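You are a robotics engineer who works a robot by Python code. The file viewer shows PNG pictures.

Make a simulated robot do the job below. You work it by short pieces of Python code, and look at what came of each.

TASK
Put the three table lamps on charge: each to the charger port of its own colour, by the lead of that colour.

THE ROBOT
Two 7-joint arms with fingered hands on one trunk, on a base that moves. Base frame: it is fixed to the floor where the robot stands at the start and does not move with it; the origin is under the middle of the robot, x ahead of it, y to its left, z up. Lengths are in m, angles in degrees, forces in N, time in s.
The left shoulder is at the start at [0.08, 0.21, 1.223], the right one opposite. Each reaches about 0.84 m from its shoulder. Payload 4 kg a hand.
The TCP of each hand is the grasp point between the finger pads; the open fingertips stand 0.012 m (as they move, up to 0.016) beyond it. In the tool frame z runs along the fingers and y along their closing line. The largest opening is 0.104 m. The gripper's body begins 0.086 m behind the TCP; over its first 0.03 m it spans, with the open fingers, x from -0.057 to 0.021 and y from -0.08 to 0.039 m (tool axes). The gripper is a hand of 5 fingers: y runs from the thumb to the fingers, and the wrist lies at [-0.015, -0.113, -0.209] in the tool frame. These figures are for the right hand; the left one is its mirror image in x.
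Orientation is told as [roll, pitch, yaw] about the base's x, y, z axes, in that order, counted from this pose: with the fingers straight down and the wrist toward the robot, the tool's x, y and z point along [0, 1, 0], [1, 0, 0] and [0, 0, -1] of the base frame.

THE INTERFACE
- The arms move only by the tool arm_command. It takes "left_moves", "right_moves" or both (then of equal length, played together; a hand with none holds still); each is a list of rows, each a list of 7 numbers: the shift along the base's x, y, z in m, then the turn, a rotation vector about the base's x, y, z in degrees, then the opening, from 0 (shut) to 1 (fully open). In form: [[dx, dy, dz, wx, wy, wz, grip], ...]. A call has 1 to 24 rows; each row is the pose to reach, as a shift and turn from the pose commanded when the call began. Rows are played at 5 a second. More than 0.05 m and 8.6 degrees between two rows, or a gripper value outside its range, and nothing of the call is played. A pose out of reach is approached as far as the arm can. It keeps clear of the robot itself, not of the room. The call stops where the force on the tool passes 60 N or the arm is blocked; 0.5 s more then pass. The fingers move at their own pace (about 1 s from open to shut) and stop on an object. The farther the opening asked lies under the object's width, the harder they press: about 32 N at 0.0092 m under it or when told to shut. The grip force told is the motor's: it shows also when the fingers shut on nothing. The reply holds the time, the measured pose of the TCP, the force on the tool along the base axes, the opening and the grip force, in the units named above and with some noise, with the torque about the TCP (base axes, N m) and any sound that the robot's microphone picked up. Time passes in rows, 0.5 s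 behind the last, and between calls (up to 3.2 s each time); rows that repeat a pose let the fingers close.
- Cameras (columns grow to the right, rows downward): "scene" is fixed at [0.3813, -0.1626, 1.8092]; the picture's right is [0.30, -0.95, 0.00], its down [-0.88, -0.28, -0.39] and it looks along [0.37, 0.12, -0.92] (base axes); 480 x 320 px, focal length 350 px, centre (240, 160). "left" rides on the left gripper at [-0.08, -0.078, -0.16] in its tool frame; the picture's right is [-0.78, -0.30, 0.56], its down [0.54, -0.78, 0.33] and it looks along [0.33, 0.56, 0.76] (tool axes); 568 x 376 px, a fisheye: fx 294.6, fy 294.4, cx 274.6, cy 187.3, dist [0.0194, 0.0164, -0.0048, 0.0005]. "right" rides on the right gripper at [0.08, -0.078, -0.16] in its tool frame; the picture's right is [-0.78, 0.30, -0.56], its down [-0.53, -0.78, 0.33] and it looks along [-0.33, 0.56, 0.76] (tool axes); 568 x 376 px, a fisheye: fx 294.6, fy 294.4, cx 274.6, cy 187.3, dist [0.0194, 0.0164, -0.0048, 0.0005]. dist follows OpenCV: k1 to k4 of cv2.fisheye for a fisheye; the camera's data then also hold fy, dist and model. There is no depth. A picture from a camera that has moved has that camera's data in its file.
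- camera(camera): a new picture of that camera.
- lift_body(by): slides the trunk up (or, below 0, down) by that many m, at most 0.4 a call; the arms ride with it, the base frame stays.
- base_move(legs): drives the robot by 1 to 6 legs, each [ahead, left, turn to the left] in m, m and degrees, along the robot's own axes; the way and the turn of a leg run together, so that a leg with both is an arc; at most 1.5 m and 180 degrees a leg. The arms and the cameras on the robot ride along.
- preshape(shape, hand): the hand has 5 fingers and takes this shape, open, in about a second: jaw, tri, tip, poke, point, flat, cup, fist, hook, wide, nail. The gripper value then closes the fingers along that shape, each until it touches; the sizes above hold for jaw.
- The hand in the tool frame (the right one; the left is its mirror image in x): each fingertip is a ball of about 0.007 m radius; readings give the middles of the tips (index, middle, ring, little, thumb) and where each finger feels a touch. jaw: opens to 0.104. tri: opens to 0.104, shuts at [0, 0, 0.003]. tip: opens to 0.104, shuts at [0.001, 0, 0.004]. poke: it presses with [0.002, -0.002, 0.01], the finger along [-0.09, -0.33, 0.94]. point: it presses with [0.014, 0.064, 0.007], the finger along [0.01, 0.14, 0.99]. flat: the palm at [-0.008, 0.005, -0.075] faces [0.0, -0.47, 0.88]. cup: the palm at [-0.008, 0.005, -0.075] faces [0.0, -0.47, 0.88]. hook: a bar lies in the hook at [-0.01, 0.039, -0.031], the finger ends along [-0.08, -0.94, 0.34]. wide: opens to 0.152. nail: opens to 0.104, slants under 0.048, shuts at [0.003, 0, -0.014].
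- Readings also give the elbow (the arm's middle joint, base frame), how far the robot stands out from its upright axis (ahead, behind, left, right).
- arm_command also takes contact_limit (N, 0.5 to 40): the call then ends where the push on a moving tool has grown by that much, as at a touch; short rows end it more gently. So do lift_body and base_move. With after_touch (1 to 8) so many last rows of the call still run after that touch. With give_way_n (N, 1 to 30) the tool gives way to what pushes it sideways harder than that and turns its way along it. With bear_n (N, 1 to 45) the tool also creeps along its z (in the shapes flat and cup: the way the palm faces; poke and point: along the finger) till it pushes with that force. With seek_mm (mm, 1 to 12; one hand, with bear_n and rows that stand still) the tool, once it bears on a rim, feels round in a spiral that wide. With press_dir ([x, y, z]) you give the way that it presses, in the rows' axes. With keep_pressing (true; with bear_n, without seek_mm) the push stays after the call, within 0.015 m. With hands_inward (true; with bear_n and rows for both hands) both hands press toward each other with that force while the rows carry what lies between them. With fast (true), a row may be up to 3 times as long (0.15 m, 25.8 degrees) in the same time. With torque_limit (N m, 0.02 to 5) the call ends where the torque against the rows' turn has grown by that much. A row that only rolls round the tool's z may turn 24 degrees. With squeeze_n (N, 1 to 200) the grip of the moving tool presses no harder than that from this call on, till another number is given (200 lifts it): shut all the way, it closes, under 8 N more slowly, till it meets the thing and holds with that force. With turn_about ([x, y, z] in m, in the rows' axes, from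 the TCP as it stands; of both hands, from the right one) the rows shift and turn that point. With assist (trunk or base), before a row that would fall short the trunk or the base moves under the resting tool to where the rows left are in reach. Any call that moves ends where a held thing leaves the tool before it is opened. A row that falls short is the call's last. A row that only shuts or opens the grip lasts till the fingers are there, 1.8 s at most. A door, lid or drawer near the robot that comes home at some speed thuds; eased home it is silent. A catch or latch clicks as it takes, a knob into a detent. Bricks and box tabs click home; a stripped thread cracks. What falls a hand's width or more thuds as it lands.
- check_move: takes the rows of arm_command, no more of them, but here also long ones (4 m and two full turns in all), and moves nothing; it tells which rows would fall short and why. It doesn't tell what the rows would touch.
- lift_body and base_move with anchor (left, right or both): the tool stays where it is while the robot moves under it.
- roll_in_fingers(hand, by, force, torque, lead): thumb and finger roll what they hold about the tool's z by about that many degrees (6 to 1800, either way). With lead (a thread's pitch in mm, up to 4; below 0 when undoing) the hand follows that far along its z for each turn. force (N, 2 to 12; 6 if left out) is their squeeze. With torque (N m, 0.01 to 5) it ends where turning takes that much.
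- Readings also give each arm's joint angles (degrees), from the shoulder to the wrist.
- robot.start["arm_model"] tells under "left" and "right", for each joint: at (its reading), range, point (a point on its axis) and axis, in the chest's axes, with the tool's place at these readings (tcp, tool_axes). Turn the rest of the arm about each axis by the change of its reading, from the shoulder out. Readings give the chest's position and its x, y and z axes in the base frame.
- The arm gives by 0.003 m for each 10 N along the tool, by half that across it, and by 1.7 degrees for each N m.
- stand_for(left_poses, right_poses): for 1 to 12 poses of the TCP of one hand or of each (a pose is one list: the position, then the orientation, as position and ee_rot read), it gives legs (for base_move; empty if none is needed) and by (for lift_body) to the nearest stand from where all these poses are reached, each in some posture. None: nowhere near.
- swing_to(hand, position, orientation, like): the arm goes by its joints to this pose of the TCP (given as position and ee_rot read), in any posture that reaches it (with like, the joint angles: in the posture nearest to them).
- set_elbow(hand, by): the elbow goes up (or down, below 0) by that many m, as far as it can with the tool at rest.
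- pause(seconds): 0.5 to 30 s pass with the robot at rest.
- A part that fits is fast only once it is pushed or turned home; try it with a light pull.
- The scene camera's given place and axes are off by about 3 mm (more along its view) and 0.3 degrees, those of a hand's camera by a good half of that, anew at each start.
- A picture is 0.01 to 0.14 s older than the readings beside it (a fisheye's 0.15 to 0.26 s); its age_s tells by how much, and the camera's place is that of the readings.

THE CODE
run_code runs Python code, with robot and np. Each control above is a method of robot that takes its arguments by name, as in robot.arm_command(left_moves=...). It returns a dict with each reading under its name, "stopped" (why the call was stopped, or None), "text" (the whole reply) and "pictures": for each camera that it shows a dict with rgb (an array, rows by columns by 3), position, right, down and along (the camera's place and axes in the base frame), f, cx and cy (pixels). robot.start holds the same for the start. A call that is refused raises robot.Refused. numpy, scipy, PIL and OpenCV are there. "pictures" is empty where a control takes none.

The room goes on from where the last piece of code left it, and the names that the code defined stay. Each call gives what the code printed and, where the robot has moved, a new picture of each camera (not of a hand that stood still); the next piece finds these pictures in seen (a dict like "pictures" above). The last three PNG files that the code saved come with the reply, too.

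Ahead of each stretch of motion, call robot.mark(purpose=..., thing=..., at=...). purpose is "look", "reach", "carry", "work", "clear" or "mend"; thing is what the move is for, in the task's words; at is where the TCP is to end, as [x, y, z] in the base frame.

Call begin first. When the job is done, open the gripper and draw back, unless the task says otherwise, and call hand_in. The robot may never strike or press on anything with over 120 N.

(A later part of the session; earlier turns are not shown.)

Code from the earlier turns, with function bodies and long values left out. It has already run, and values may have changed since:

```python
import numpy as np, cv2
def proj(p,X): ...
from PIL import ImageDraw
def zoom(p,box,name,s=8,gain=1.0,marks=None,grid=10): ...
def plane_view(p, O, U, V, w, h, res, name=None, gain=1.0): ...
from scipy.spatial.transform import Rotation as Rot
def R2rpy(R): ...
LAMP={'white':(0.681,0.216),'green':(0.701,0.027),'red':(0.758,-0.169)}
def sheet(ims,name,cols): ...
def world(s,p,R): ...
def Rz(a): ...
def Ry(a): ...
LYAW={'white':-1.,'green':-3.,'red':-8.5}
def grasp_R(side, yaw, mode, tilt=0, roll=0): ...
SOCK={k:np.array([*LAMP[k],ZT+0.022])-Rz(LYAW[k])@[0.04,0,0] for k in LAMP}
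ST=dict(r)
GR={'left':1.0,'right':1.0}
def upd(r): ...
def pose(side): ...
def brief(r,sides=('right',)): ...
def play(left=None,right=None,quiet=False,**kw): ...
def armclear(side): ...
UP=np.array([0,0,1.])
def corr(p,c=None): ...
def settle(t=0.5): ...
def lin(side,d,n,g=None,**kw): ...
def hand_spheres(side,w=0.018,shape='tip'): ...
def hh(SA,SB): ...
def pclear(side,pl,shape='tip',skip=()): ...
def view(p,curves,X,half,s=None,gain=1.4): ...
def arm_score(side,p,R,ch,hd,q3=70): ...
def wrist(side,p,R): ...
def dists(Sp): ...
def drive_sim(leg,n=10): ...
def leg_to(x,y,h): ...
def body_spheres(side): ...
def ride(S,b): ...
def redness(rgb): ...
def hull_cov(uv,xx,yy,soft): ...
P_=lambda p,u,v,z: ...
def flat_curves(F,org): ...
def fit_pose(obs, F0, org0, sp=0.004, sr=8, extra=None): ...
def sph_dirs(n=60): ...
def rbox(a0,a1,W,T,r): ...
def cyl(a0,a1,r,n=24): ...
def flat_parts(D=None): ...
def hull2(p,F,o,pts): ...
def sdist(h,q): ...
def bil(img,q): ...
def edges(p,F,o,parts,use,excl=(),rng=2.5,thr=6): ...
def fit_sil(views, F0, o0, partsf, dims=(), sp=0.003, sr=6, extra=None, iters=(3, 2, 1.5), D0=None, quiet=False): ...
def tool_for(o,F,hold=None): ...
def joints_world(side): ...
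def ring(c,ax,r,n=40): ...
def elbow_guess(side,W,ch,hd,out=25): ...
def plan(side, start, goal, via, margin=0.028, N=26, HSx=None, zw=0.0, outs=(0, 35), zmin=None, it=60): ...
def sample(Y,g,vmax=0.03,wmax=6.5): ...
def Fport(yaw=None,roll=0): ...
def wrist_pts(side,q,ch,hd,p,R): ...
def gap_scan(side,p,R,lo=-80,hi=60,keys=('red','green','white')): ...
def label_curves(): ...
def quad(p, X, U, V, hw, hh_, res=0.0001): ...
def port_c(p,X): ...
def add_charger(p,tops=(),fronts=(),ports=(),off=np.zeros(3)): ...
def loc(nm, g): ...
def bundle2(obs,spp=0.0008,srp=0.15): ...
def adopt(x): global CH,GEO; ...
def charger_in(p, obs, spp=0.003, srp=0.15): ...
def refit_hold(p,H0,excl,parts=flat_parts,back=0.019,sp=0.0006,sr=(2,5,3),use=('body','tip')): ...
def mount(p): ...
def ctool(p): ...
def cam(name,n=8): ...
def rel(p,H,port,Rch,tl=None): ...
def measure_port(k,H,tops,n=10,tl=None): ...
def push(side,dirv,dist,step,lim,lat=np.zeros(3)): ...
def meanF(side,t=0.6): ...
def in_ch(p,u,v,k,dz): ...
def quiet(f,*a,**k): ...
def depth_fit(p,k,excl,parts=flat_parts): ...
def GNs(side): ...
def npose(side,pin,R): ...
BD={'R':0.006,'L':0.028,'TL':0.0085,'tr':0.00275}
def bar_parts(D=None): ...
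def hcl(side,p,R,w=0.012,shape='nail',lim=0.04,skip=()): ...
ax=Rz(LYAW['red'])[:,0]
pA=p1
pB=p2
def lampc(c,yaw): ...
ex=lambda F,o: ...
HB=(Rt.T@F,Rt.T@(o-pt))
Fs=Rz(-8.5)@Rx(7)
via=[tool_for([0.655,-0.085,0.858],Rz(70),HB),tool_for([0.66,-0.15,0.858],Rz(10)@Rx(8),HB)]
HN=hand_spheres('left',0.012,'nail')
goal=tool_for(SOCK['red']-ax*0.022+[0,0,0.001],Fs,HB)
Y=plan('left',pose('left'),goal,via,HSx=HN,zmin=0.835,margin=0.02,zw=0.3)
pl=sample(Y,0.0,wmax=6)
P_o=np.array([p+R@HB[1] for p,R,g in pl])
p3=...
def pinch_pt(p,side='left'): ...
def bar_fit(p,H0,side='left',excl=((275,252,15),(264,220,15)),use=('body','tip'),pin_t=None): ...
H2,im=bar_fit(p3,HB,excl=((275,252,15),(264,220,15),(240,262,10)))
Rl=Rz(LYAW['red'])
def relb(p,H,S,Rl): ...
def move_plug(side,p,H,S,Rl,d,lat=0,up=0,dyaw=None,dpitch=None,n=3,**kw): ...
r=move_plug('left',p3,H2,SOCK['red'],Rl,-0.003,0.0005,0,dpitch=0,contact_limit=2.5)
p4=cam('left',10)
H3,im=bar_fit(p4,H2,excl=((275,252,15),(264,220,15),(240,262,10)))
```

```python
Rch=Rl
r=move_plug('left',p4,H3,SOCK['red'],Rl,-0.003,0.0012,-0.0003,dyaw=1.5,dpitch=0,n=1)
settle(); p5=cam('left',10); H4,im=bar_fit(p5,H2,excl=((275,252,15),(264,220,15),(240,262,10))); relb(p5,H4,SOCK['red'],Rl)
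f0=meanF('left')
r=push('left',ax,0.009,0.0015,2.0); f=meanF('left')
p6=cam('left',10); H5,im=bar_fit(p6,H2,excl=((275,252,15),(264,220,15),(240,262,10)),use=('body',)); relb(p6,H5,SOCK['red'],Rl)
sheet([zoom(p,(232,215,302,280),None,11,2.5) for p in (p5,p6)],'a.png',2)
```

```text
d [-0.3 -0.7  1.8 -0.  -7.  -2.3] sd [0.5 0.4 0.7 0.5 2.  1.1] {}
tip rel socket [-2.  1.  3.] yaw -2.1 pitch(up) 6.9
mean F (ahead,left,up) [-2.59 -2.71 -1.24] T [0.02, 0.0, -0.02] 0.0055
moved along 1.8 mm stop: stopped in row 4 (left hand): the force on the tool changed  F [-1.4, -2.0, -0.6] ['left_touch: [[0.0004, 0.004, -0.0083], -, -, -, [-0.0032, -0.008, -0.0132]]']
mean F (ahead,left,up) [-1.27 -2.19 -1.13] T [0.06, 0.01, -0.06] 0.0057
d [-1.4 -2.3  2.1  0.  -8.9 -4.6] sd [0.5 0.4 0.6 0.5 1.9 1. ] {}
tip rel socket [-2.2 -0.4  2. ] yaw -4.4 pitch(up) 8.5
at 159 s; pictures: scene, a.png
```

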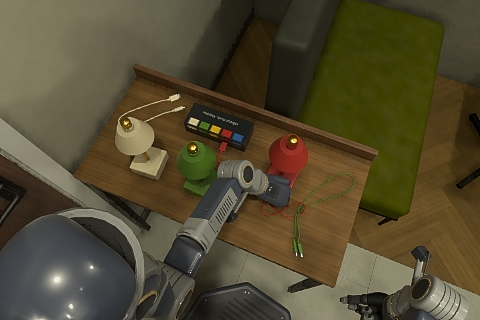

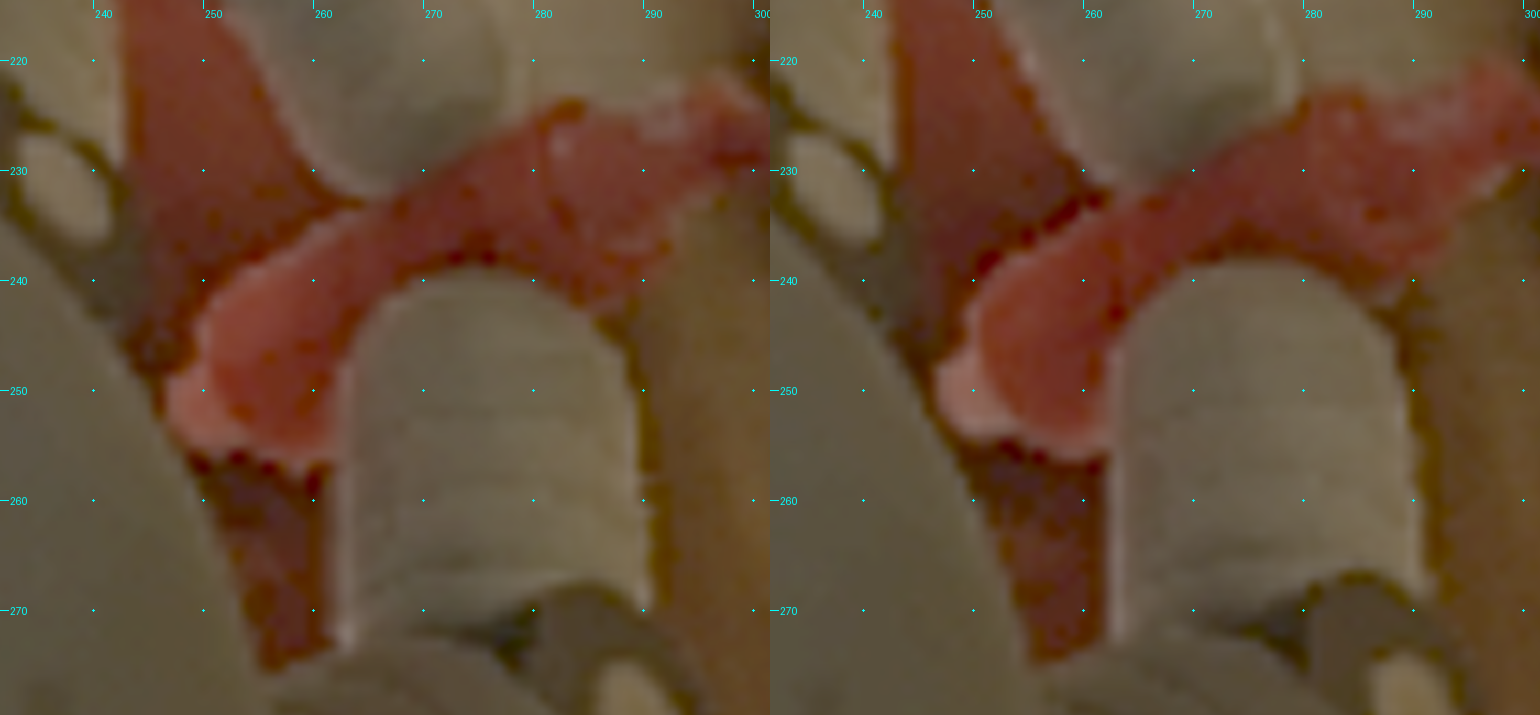

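```python
EX=((275,252,15),(264,220,15),(240,262,10))
r=lin('left',Rl@[0.0,-0.0025,0.001],1); f=meanF('left')
p7=cam('left',10); H5,im=bar_fit(p7,H2,excl=EX,use=('body',)); relb(p7,H5,SOCK['red'],Rl); print(pose('left')[0],p7['tool'][0])
sheet([zoom(p,(232,215,302,280),None,11,2.5) for p in (p6,p7)],'a.png',2)
```

```text
mean F (ahead,left,up) [-2.11 -0.09 -1.7 ] T [-0.05, 0.05, 0.01] 0.0054
d [-1.1 -1.4  1.   0.  -4.8 -1.6] sd [0.5 0.4 0.6 0.5 1.8 1.2] {}
tip rel socket [-1.8 -0.8  1.3] yaw -1.0 pitch(up) 4.7
[ 0.6977 -0.1625  0.8328] [ 0.6984 -0.1608  0.8332]
at 161 s; pictures: scene, a.png
```

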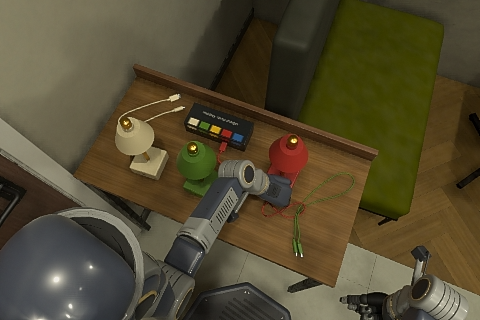

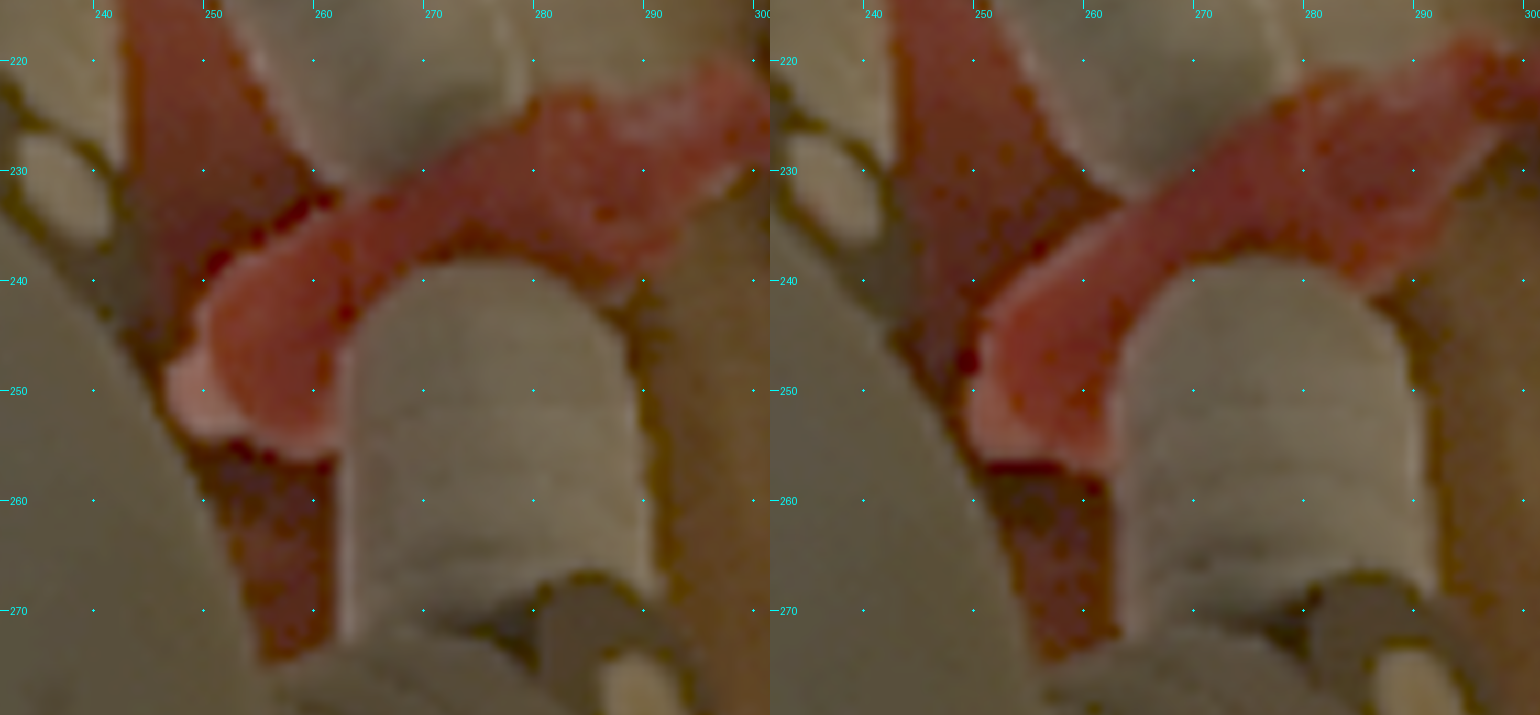

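```python
p7=cam('left',40)
def face(p,S,Rl,hw=0.016,res=0.00005,gain=3.0,d=0):
    im=plane_view(corr(p),S+Rl@[d,hw,hw],-Rl[:,1],-UP,int(2*hw/res),int(2*hw/res),res,None,gain); dr=ImageDraw.Draw(im); c=hw/res
    for k in range(-3,4):
        for j in range(-3,4): dr.point((c+k*0.005/res,c+j*0.005/res),fill='cyan')
    dr.line([c-5,c,c+5,c],fill='cyan'); dr.line([c,c-5,c,c+5],fill='cyan'); return im
sheet([face(p,SOCK['red'],Rl,gain=g) for p,g in ((pA,2),(pB,2),(p4,3),(p5,3),(p6,3),(p7,3))],'a.png',3)
zoom(p7,(232,228,282,278),'b.png',16,3.0)
```

```text
at 161 s; pictures: a.png, b.png
```

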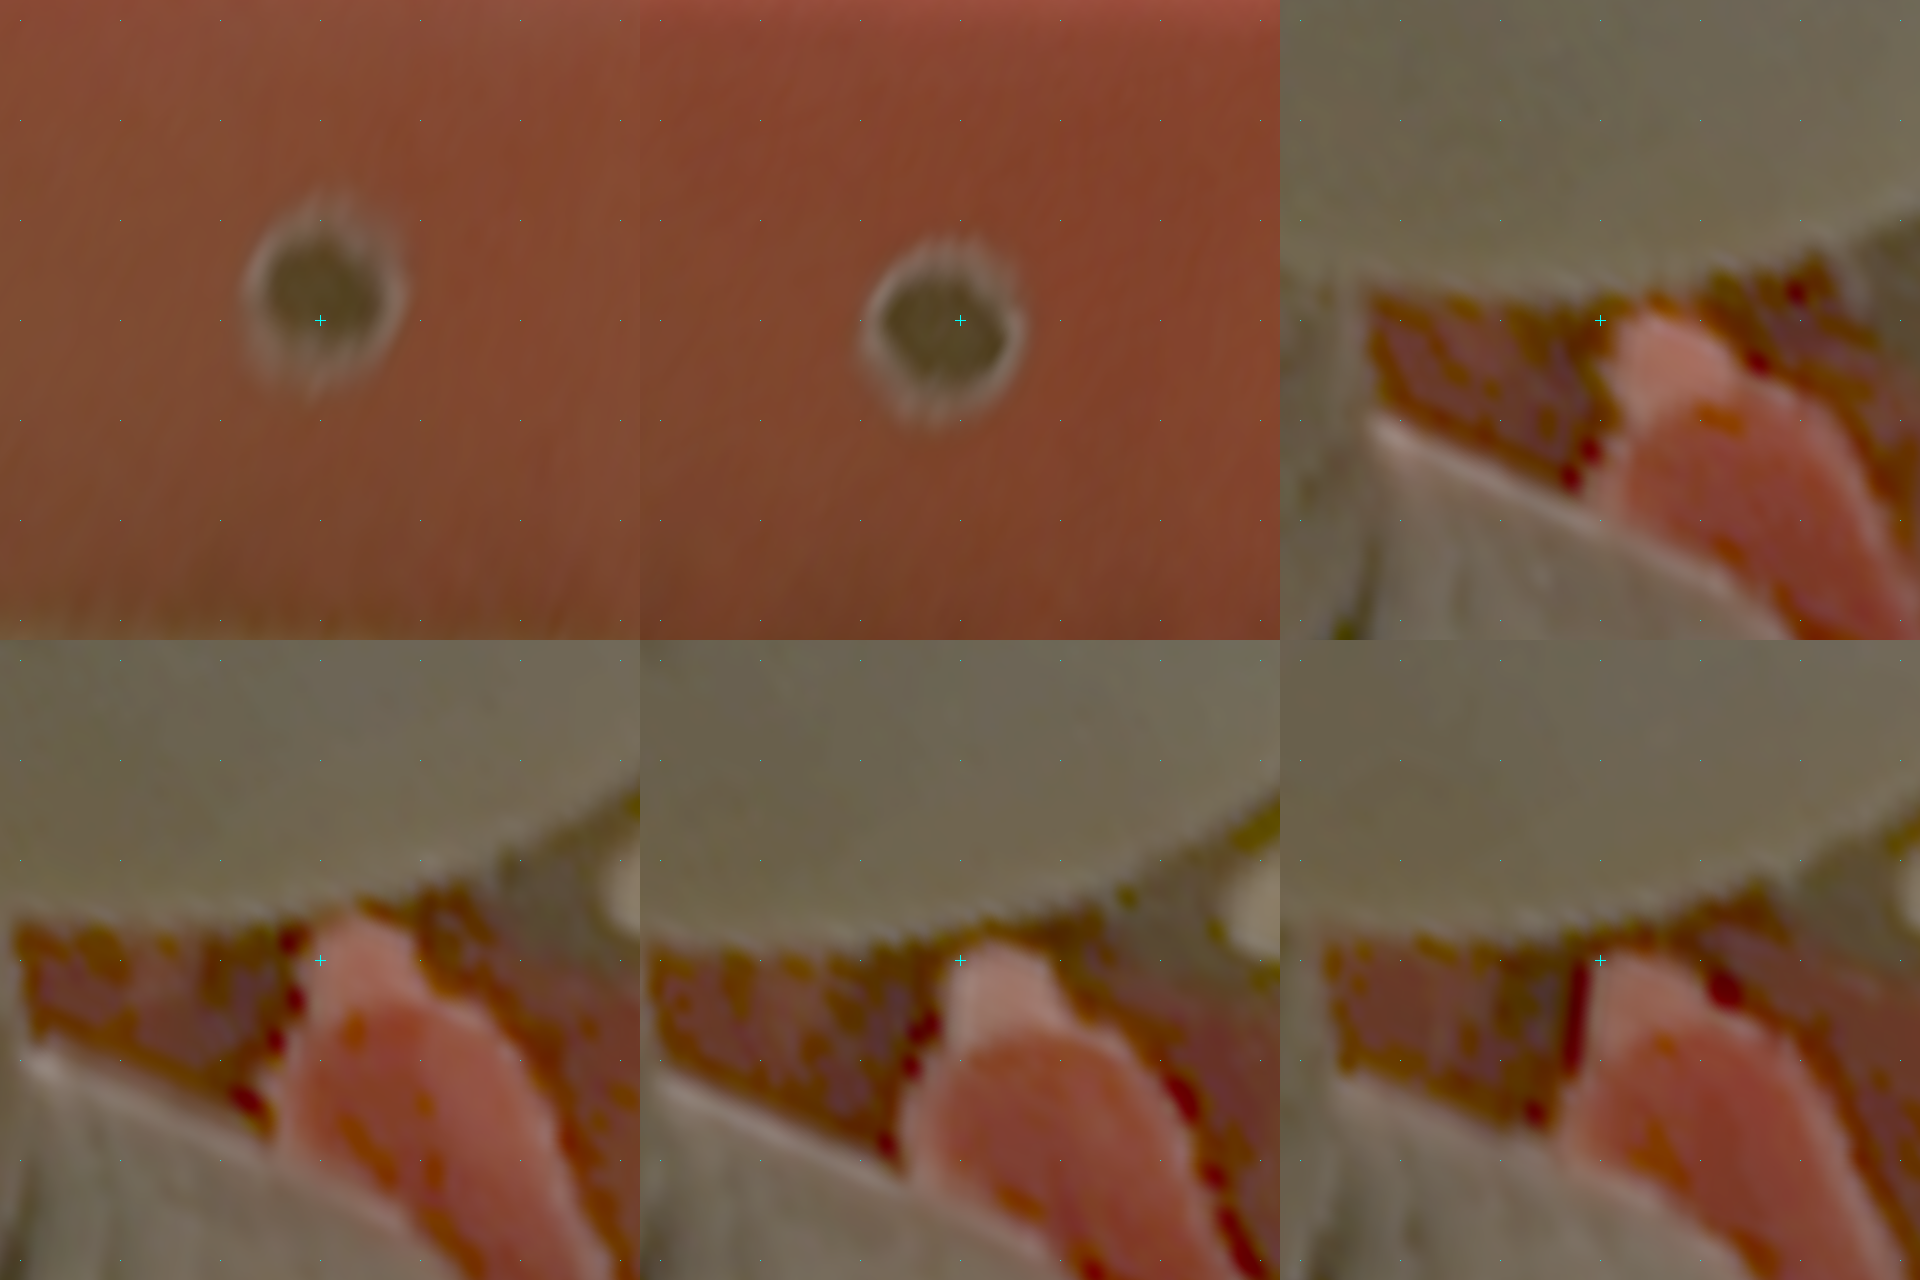

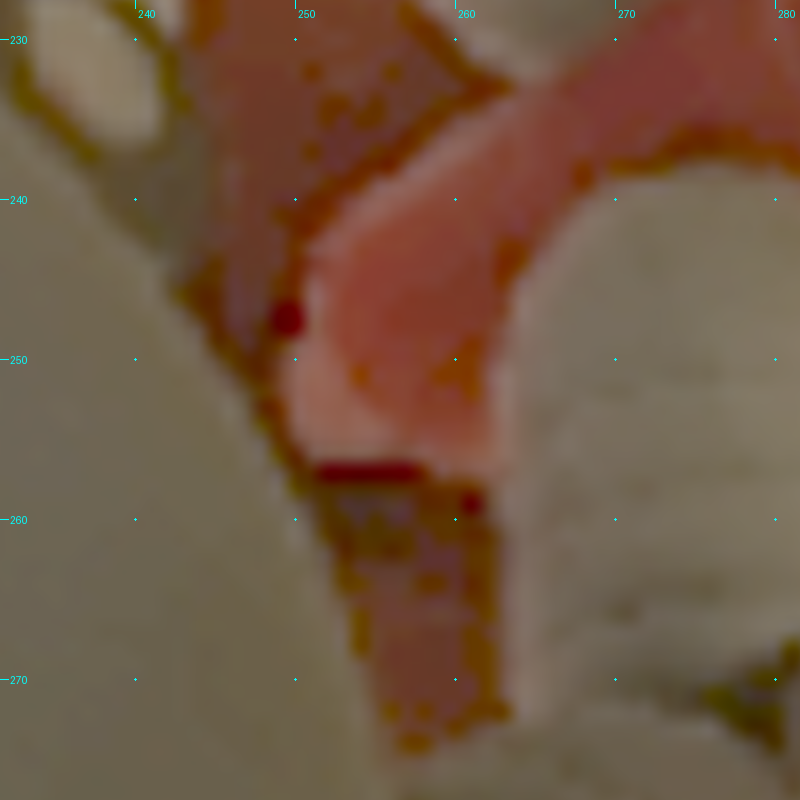

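```python
rws=[[*map(float,Rl@v),0,0,0,0] for v in ([-0.0035,0,0],[-0.0035,0.003,0])]
r=upd(robot.arm_command(left_moves=rws)); f0=meanF('left')
p8=cam('left',30); H5,im=bar_fit(p8,H2,excl=EX); relb(p8,H5,SOCK['red'],Rl); print(pose('left')[0],p8['tool'][0])
sheet([face(p8,SOCK['red'],Rl),im],'a.png',2)
```

```text
mean F (ahead,left,up) [ 0.18 -1.35 -0.5 ] T [-0.03, 0.02, 0.01] 0.006
d [-0.5 -2.6  0.3  0.  -1.1 -7.6] sd [0.5 0.3 0.5 0.5 1.2 0.7] {}
tip rel socket [-3.5 -2.4 -0.3] yaw -6.4 pitch(up) 0.3
[ 0.6964 -0.1595  0.8338] [ 0.6962 -0.1602  0.833 ]
at 162 s; pictures: scene, a.png
```

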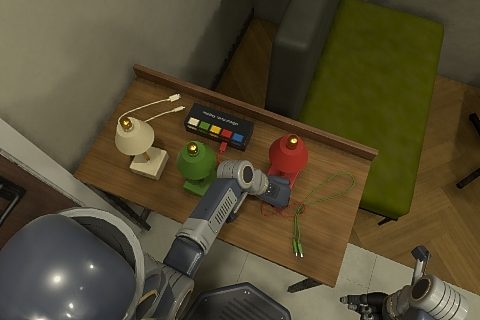

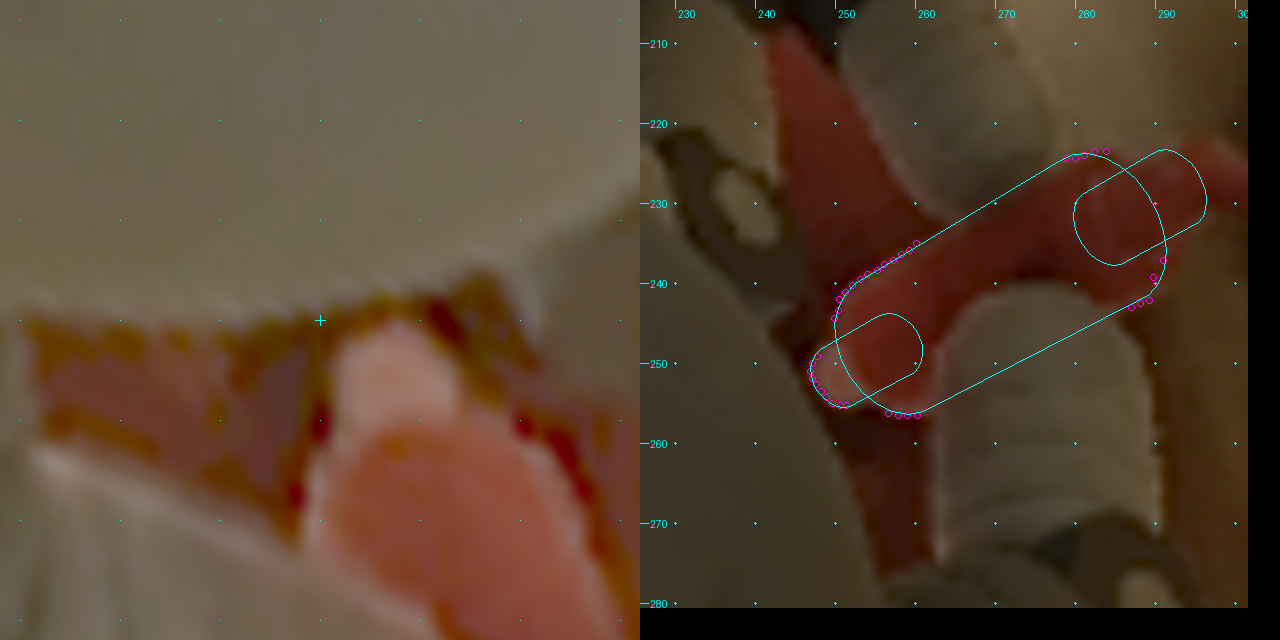

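```python
r=lin('left',Rl@[0.002,-0.0032,-0.0003],1); f=meanF('left'); P0=pose('left')[0]
r=upd(robot.arm_command(left_moves=[[0,0,0,0,0,0,0]]*8,bear_n=5,press_dir=[float(x) for x in ax])); brief(r,('left',)); print(((pose('left')[0]-P0)@Rl*1000).round(1), (np.array(r['left_mean force'])@Rl).round(1))
p9=cam('left',30); H5,im=bar_fit(p9,H2,excl=EX,use=('body',)); relb(p9,H5,SOCK['red'],Rl); print(pose('left')[0],p9['tool'][0])
sheet([face(p9,SOCK['red'],Rl),im],'a.png',2)
```

```text
mean F (ahead,left,up) [-2.87 -0.62 -1.  ] T [-0.02, 0.02, -0.03] 0.0056
stopped: None t 164.9
  left [0.6982, -0.1616, 0.8342] [19.2, 7.0, -94.8] F [-5.5, -0.8, -0.2] T [0.01, -0.07, -0.01] w 0.0053 gf 10.9 
   q [-5.3, 5.6, 12.1, 66.5, 33.9, -57.2, -108.6] E [0.3609, -0.0223, 1.1218]
  # left_mean force: [-4.11, -0.17, -0.9]
  # left_touch: [[-0.0006, 0.002, -0.0088], -, -, -, [-0.0031, -0.0079, -0.0137]]
  # right_mean force: [-0.15, 0.05, 0.06]
  # left joints allow a turn about the tool's z of: [130.0, -50.0]
[0.8 0.2 0.9] [-4.  -0.8 -0.9]
d [-1.1 -0.9  1.1  0.  -6.6 -2.6] sd [0.5 0.4 0.6 0.5 1.9 1.1] {}
tip rel socket [-1.2 -0.6  1.9] yaw -2.3 pitch(up) 6.3
[ 0.6982 -0.1616  0.8342] [ 0.6992 -0.1611  0.8335]
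at 165 s; pictures: scene, a.png
```

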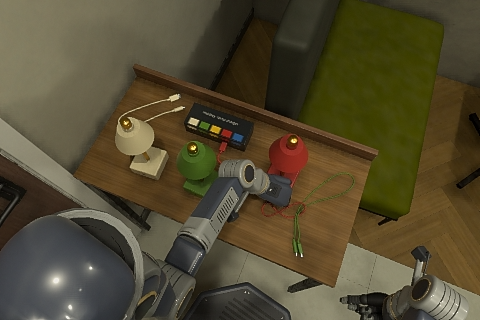

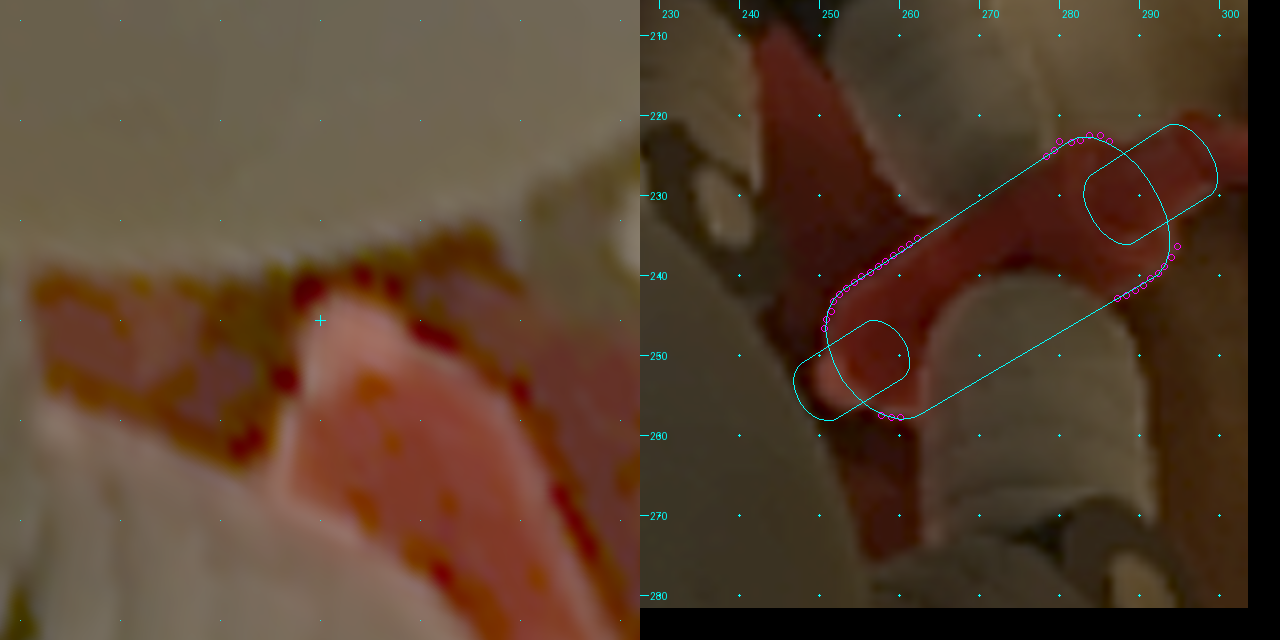

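```python
P0=pose('left')[0]
rws=[[*map(float,Rl@[0,-0.0008*min(1,(i+1)/3),0.0027*min(1,(i+1)/3)]),0,0,0,0] for i in range(9)]
r=upd(robot.arm_command(left_moves=rws,bear_n=5,press_dir=[float(x) for x in ax])); brief(r,('left',)); print(((pose('left')[0]-P0)@Rl*1000).round(1), (np.array(r['left_mean force'])@Rl).round(1))
p10=cam('left',30); H5,im=bar_fit(p10,H2,excl=EX,use=('body',)); relb(p10,H5,SOCK['red'],Rl); print(pose('left')[0],p10['tool'][0])
sheet([face(p10,SOCK['red'],Rl),im],'a.png',2)
```

```text
stopped: None t 166.9
  left [0.6989, -0.1633, 0.8359] [19.1, 6.9, -94.8] F [-4.6, -0.2, -1.5] T [0.01, -0.01, -0.03] w 0.0053 gf 11.3 
   q [-5.4, 5.6, 12.0, 67.0, 33.7, -57.6, -108.1] E [0.3609, -0.0223, 1.1218]
  # left_mean force: [-4.32, -0.2, -1.6]
  # left_touch: [[-0.0002, 0.0025, -0.0093], -, -, -, [-0.003, -0.0079, -0.0123]]
  # right_mean force: [-0.12, 0.27, 0.1]
  # left joints allow a turn about the tool's z of: [130.0, -50.0]
[ 0.9 -1.6  1.7] [-4.2 -0.8 -1.6]
d [-1.  -0.5 -0.9 -0.  -0.2 -1.7] sd [0.5 0.4 0.6 0.5 1.7 1.2] {}
tip rel socket [ 0.6 -2.3  1. ] yaw -0.6 pitch(up) 0.0
[ 0.6989 -0.1633  0.8359] [ 0.7004 -0.1636  0.8355]
at 167 s; pictures: scene, a.png
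```

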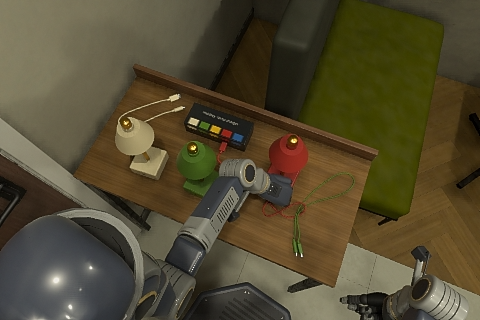

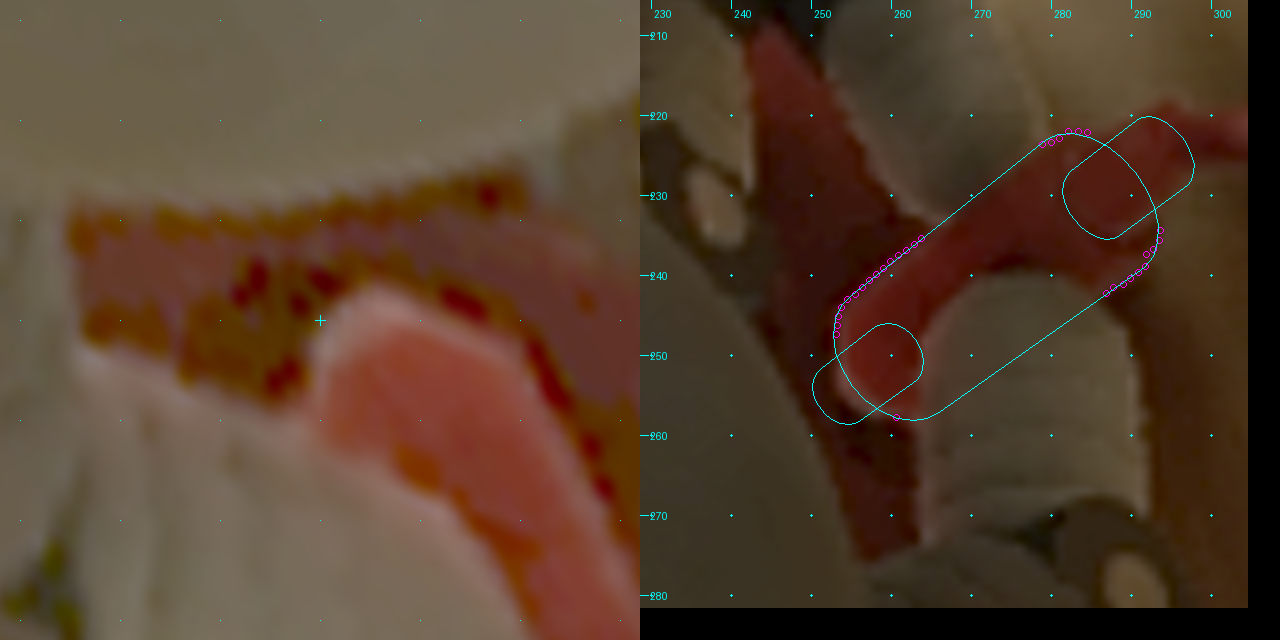

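```python
P0=pose('left')[0]
r=upd(robot.arm_command(left_moves=[[0,0,0,0,0,0,0]]*9,bear_n=8,press_dir=[float(x) for x in ax])); brief(r,('left',)); print(((pose('left')[0]-P0)@Rl*1000).round(1), (np.array(r['left_mean force'])@Rl).round(1))
p11=cam('left',30); H5,im=bar_fit(p11,H2,excl=EX,use=('body',)); relb(p11,H5,SOCK['red'],Rl); print(pose('left')[0],p11['tool'][0])
sheet([im,view(p10,lampc(LAMP['red'],LYAW['red']),SOCK['red']+[0.0,0.01,0.0],85,4,2.0),view(p11,lampc(LAMP['red'],LYAW['red']),SOCK['red']+[0.0,0.01,0.0],85,4,2.0)],'a.png',3)
```

```text
stopped: None t 168.9
  left [0.701, -0.1637, 0.8351] [19.1, 7.0, -94.8] F [-6.9, 0.7, -1.3] T [0.02, -0.03, 0.0] w 0.0054 gf 10.9 
   q [-5.3, 6.2, 12.0, 66.4, 33.5, -57.7, -108.0] E [0.3646, -0.0233, 1.1249]
  # left_mean force: [-6.81, 0.19, -1.1]
  # left_touch: [[0.0005, 0.0026, -0.0092], -, -, -, [-0.0032, -0.0082, -0.0122]]
  # right_mean force: [0.04, 0.18, -0.08]
  # left joints allow a turn about the tool's z of: [130.0, -50.0]
[ 2.1 -0.1 -0.8] [-6.8 -0.8 -1.1]
d [-1.1 -0.2 -1.1 -0.   0.  -1.3] sd [0.5 0.5 0.7 0.5 1.9 1.4] {}
tip rel socket [ 3.  -0.8  0.2] yaw -0.1 pitch(up) -0.3
[ 0.701  -0.1637  0.8351] [ 0.7031 -0.1629  0.835 ]
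at 169 s; pictures: scene
```

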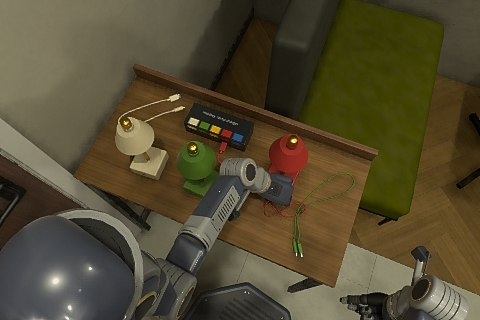

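```python
sh=sheet([view(p,lampc(LAMP['red'],LYAW['red']),SOCK['red']+[0.0,0.01,0.0],85,5,2.2) for p in (p10,p11)],'a.png',2)
sheet([zoom(p,(232,205,302,280),None,11,2.6) for p in (p10,p11)],'b.png',2)
```

```text
at 169 s; pictures: a.png, b.png
```

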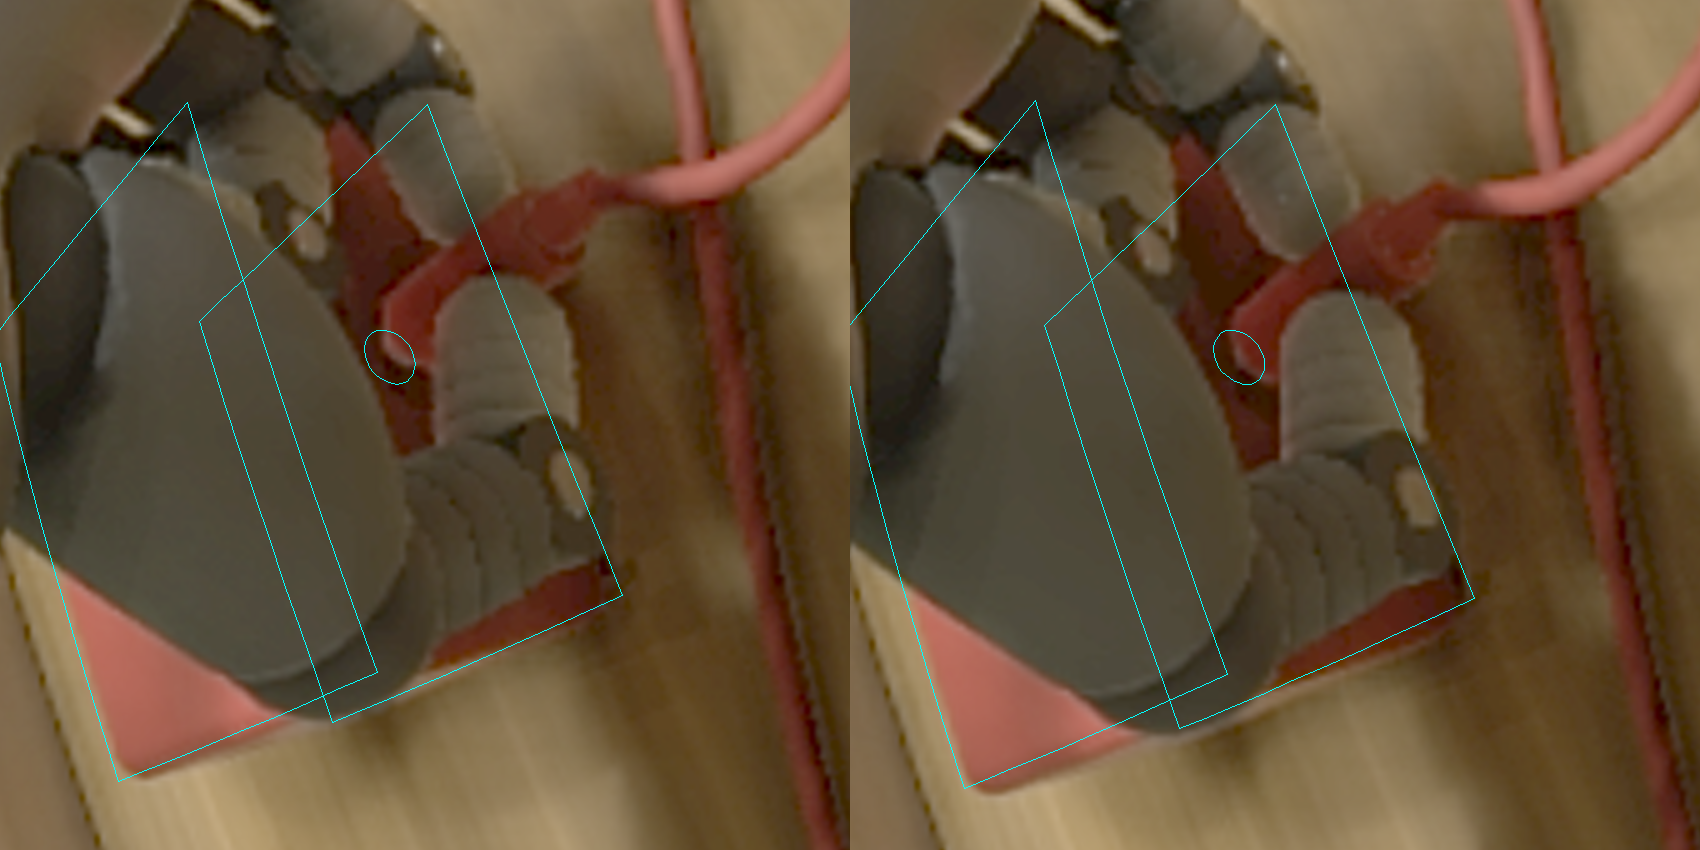

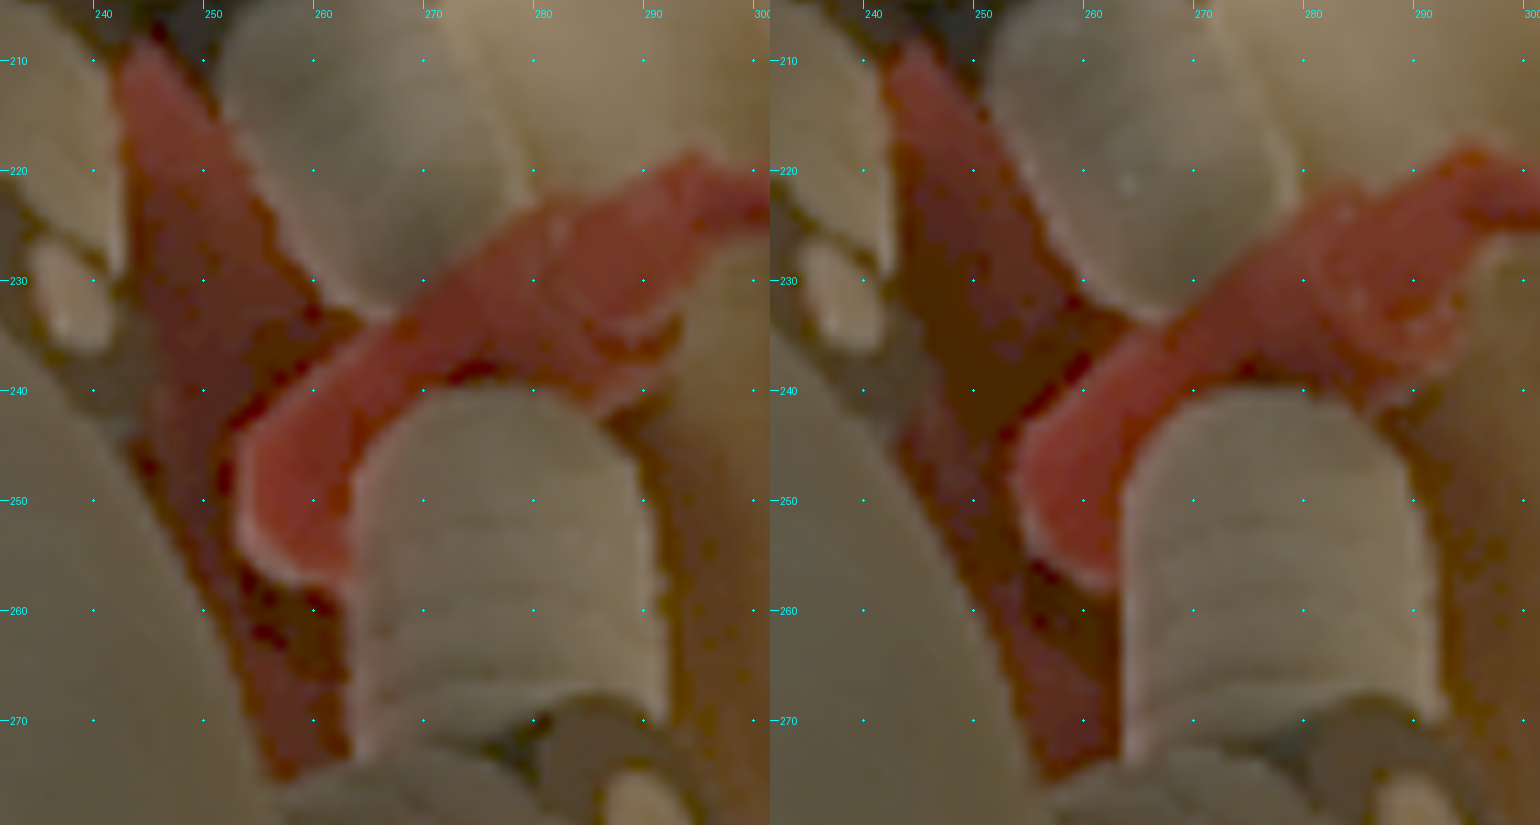

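```python
pr_=cam('right',2); ptR,RtR=pr_['tool']
CAMt=(np.array(pr_['position'])-ptR)@RtR; CAMB=np.stack([pr_['right'],pr_['down'],pr_['along']],1); CAMB=RtR.T@CAMB
print(pr_['position'],CAMt)
def fakecam(p,R,side='right'):
    m=np.array([1,1,1]) if side=='right' else np.array([-1,1,1])
    q=dict(pr_ if side=='right' else p11); B=R@(CAMB*m[:,None])
    q['position']=p+R@(CAMt*m); q['right'],q['down'],q['along']=(B*([1,1,1] if side=='right' else [-1,1,1])).T; return q
SL=body_spheres('left'); ch=np.array(ST['chest position']);hd=ST['robot x, y, heading'][2]
p0,R0c=pose('right'); rng=np.random.default_rng(0); res=[]; S=SOCK['red']-ax*0.002
HR=hand_spheres('right',0.023,'tip')
for i in range(6000):
    R=Rot.from_rotvec(rng.normal(size=3)*50,degrees=True).as_matrix()@R0c
    az=np.radians(-98.5-rng.uniform(2,20)); el=np.radians(rng.uniform(8,28)); d=rng.uniform(0.12,0.26)
    c=S+d*np.array([np.cos(az)*np.cos(el),np.sin(az)*np.cos(el),np.sin(el)]); p=c-R@CAMt
    q=fakecam(p,R); v=(S-c)@np.stack([q['right'],q['down'],q['along']],1)
    if v[2]<0.5*d: continue
    u,vv=proj(q,S)[0]
    if not(30<u<540 and 25<vv<350): continue
    Sp=world(HR,p,R); dirv=(S-c)/d; t=np.clip((Sp[:-6,:3]-c)@dirv,0,d)
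    if (np.linalg.norm(Sp[:-6,:3]-c-t[:,None]*dirv,axis=1)-Sp[:-6,3]).min()<0.012: continue
    cl_=min(v.min() for v in dists(Sp).values()); c2=hh(Sp,SL)
    if cl_<0.03 or c2<0.03: continue
    a=arm_score('right',p,R,ch,hd,q3=90)
    if a is None or a[0]<10: continue
    ang=np.degrees(Rot.from_matrix(R@R0c.T).magnitude()); res.append((ang/100+np.linalg.norm(p-p0)*2+d*4,p,R,d,ang,u,vv,np.degrees(az),np.degrees(el),a))
res.sort(key=lambda a:a[0]); print(len(res))
for r_ in res[:8]: print('%.2f'%r_[0],r_[1].round(3),R2rpy(r_[2]).round(),'d %.2f ang %d uv %d %d az %d el %d'%r_[3:9],r_[9][1].round())
print(ST['right_joint angles'], R2rpy(grasp_R('right',200,'i',-32)))
```

```text
[ 0.5742 -0.4668  1.097 ] [ 0.0807 -0.0773 -0.1602]
Traceback (most recent call last):
  File "code122", line 22, in <module>
    if cl_<0.03 or c2<0.03: continue
                   ^^^^^^^
TypeError: '<' not supported between instances of 'tuple' and 'float'
at 169 s; pictures: none, as the robot has not moved
```

```python
def look_search(S,az0,azr,elr,dr,p0,R0c,N=8000,sig=50,side='right',top=8,other='left',chh=None):
    rng=np.random.default_rng(0); res=[]; SL=body_spheres(other); HR=hand_spheres(side,0.023,'tip')
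    ch,hd=chh or (np.array(ST['chest position']),ST['robot x, y, heading'][2])
    for i in range(N):
        R=Rot.from_rotvec(rng.normal(size=3)*sig,degrees=True).as_matrix()@R0c
        az=np.radians(az0+rng.uniform(*azr)); el=np.radians(rng.uniform(*elr)); d=rng.uniform(*dr)
        c=S+d*np.array([np.cos(az)*np.cos(el),np.sin(az)*np.cos(el),np.sin(el)]); p=c-R@(CAMt*[1 if side=='right' else -1,1,1])
        q=fakecam(p,R,side); v=(S-c)@np.stack([q['right'],q['down'],q['along']],1)
        if v[2]<0.5*d: continue
        u,vv=proj(q,S)[0]
        if not(30<u<540 and 25<vv<350): continue
        Sp=world(HR,p,R); dirv=(S-c)/d; t=np.clip((Sp[:-6,:3]-c)@dirv,0,d)
        if (np.linalg.norm(Sp[:-6,:3]-c-t[:,None]*dirv,axis=1)-Sp[:-6,3]).min()<0.012: continue
        cl_=min(v.min() for v in dists(Sp).values()); c2=hh(Sp,SL)[0]
        if cl_<0.03 or c2<0.03: continue
        a=arm_score(side,p,R,ch,hd,q3=90)
        if a is None or a[0]<10: continue
        ang=np.degrees(Rot.from_matrix(R@R0c.T).magnitude()); res.append((ang/100+np.linalg.norm(p-p0)*2+d*4,p,R,d,ang,u,vv,np.degrees(az),np.degrees(el),a))
    res.sort(key=lambda a:a[0]); print(len(res))
    for r_ in res[:top]: print('%.2f'%r_[0],r_[1].round(3),R2rpy(r_[2]).round(),'d %.2f ang %d uv %d %d az %d el %d'%r_[3:9],r_[9][1].round())
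    return res
res=look_search(S,-98.5,(-20,-2),(8,30),(0.12,0.28),p0,R0c,N=20000,sig=70)
print(ST['right_joint angles'], R2rpy(grasp_R('right',200,'i',-32)))
```

```text
57
1.89 [ 0.555 -0.241  0.915] [-122.   79.  156.] d 0.26 ang 47 uv 81 86 az -101 el 26 [ 13.  22. -42.  43.  74. -84.  69.]
1.93 [ 0.586 -0.219  0.91 ] [-91.  68. 170.] d 0.26 ang 46 uv 97 157 az -102 el 24 [-16.  16.   3.  49.  55. -84.  91.]
1.94 [ 0.546 -0.224  0.917] [-118.   63.  153.] d 0.25 ang 55 uv 40 112 az -106 el 17 [ 15.  23. -53.  36.  91. -84.  79.]
1.94 [ 0.565 -0.165  0.949] [-125.   64.  143.] d 0.22 ang 57 uv 83 38 az -109 el 29 [-22.  15.   4.  47.  69. -85.  84.]
1.96 [ 0.588 -0.152  0.949] [-108.   47.  153.] d 0.19 ang 64 uv 45 98 az -107 el 23 [-15.  22. -11.  36.  80. -85. 100.]
1.98 [ 0.539 -0.217  0.906] [-92.  60. 167.] d 0.27 ang 50 uv 35 179 az -113 el 18 [-16.   8.   4.  56.  57. -86.  97.]
1.98 [ 0.58  -0.192  0.879] [ -57.   41. -177.] d 0.24 ang 52 uv 87 296 az -111 el 24 [-26.  17.   2.  53.  44. -81. 137.]
1.98 [ 0.52  -0.219  0.934] [-137.   72.  136.] d 0.27 ang 54 uv 59 45 az -113 el 24 [ 30.  12. -54.  54.  77. -84.  74.]
[51.6, -6.7, -49.7, 99.9, 2.5, -109.5, 76.5] [-32.   0. 110.]
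at 169 s; pictures: none, as the robot has not moved
```

```python
P0=pose('left')[0]
r=upd(robot.arm_command(left_moves=[[0,0,0,0,0,0,0]]*10,bear_n=8.3,press_dir=[float(x) for x in ax])); brief(r,('left',)); print(((pose('left')[0]-P0)@Rl*1000).round(1), (np.array(r['left_mean force'])@Rl).round(1))
p12=cam('left',30); H5,im=bar_fit(p12,H2,excl=EX,use=('body',)); relb(p12,H5,SOCK['red'],Rl); print(pose('left')[0],p12['tool'][0])
sh=sheet([view(p,lampc(LAMP['red'],LYAW['red']),SOCK['red']+[0.0,0.01,0.0],85,5,2.2) for p in (p11,p12)],'a.png',2)
sheet([zoom(p,(170,200,320,360),None,6,2.2) for p in (p11,p12)],'b.png',2)
```

```text
stopped: None t 171.1
  left [0.702, -0.1653, 0.835] [18.9, 6.9, -94.8] F [-8.1, 0.5, -1.1] T [0.02, -0.08, 0.01] w 0.0055 gf 10.9 
   q [-5.3, 6.3, 12.0, 66.1, 33.6, -57.6, -108.2] E [0.3662, -0.0195, 1.1208]
  # left_mean force: [-8.23, 0.37, -0.54]
  # left_touch: [[0.0002, 0.0025, -0.0101], -, -, -, [-0.0033, -0.0082, -0.012]]
  # right_mean force: [0.03, 0.04, 0.21]
  # left joints allow a turn about the tool's z of: [130.0, -50.0]
[ 1.2 -1.4 -0.1] [-8.2 -0.9 -0.5]
d [-1.1 -0.2 -1.2 -0.   0.7 -1.7] sd [0.6 0.5 0.8 0.5 2.2 1.6] {}
tip rel socket [ 1.8 -1.5 -0.3] yaw -0.5 pitch(up) -0.9
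[ 0.702  -0.1653  0.835 ] [ 0.7018 -0.1633  0.8346]
at 171 s; pictures: scene, a.png, b.png
```

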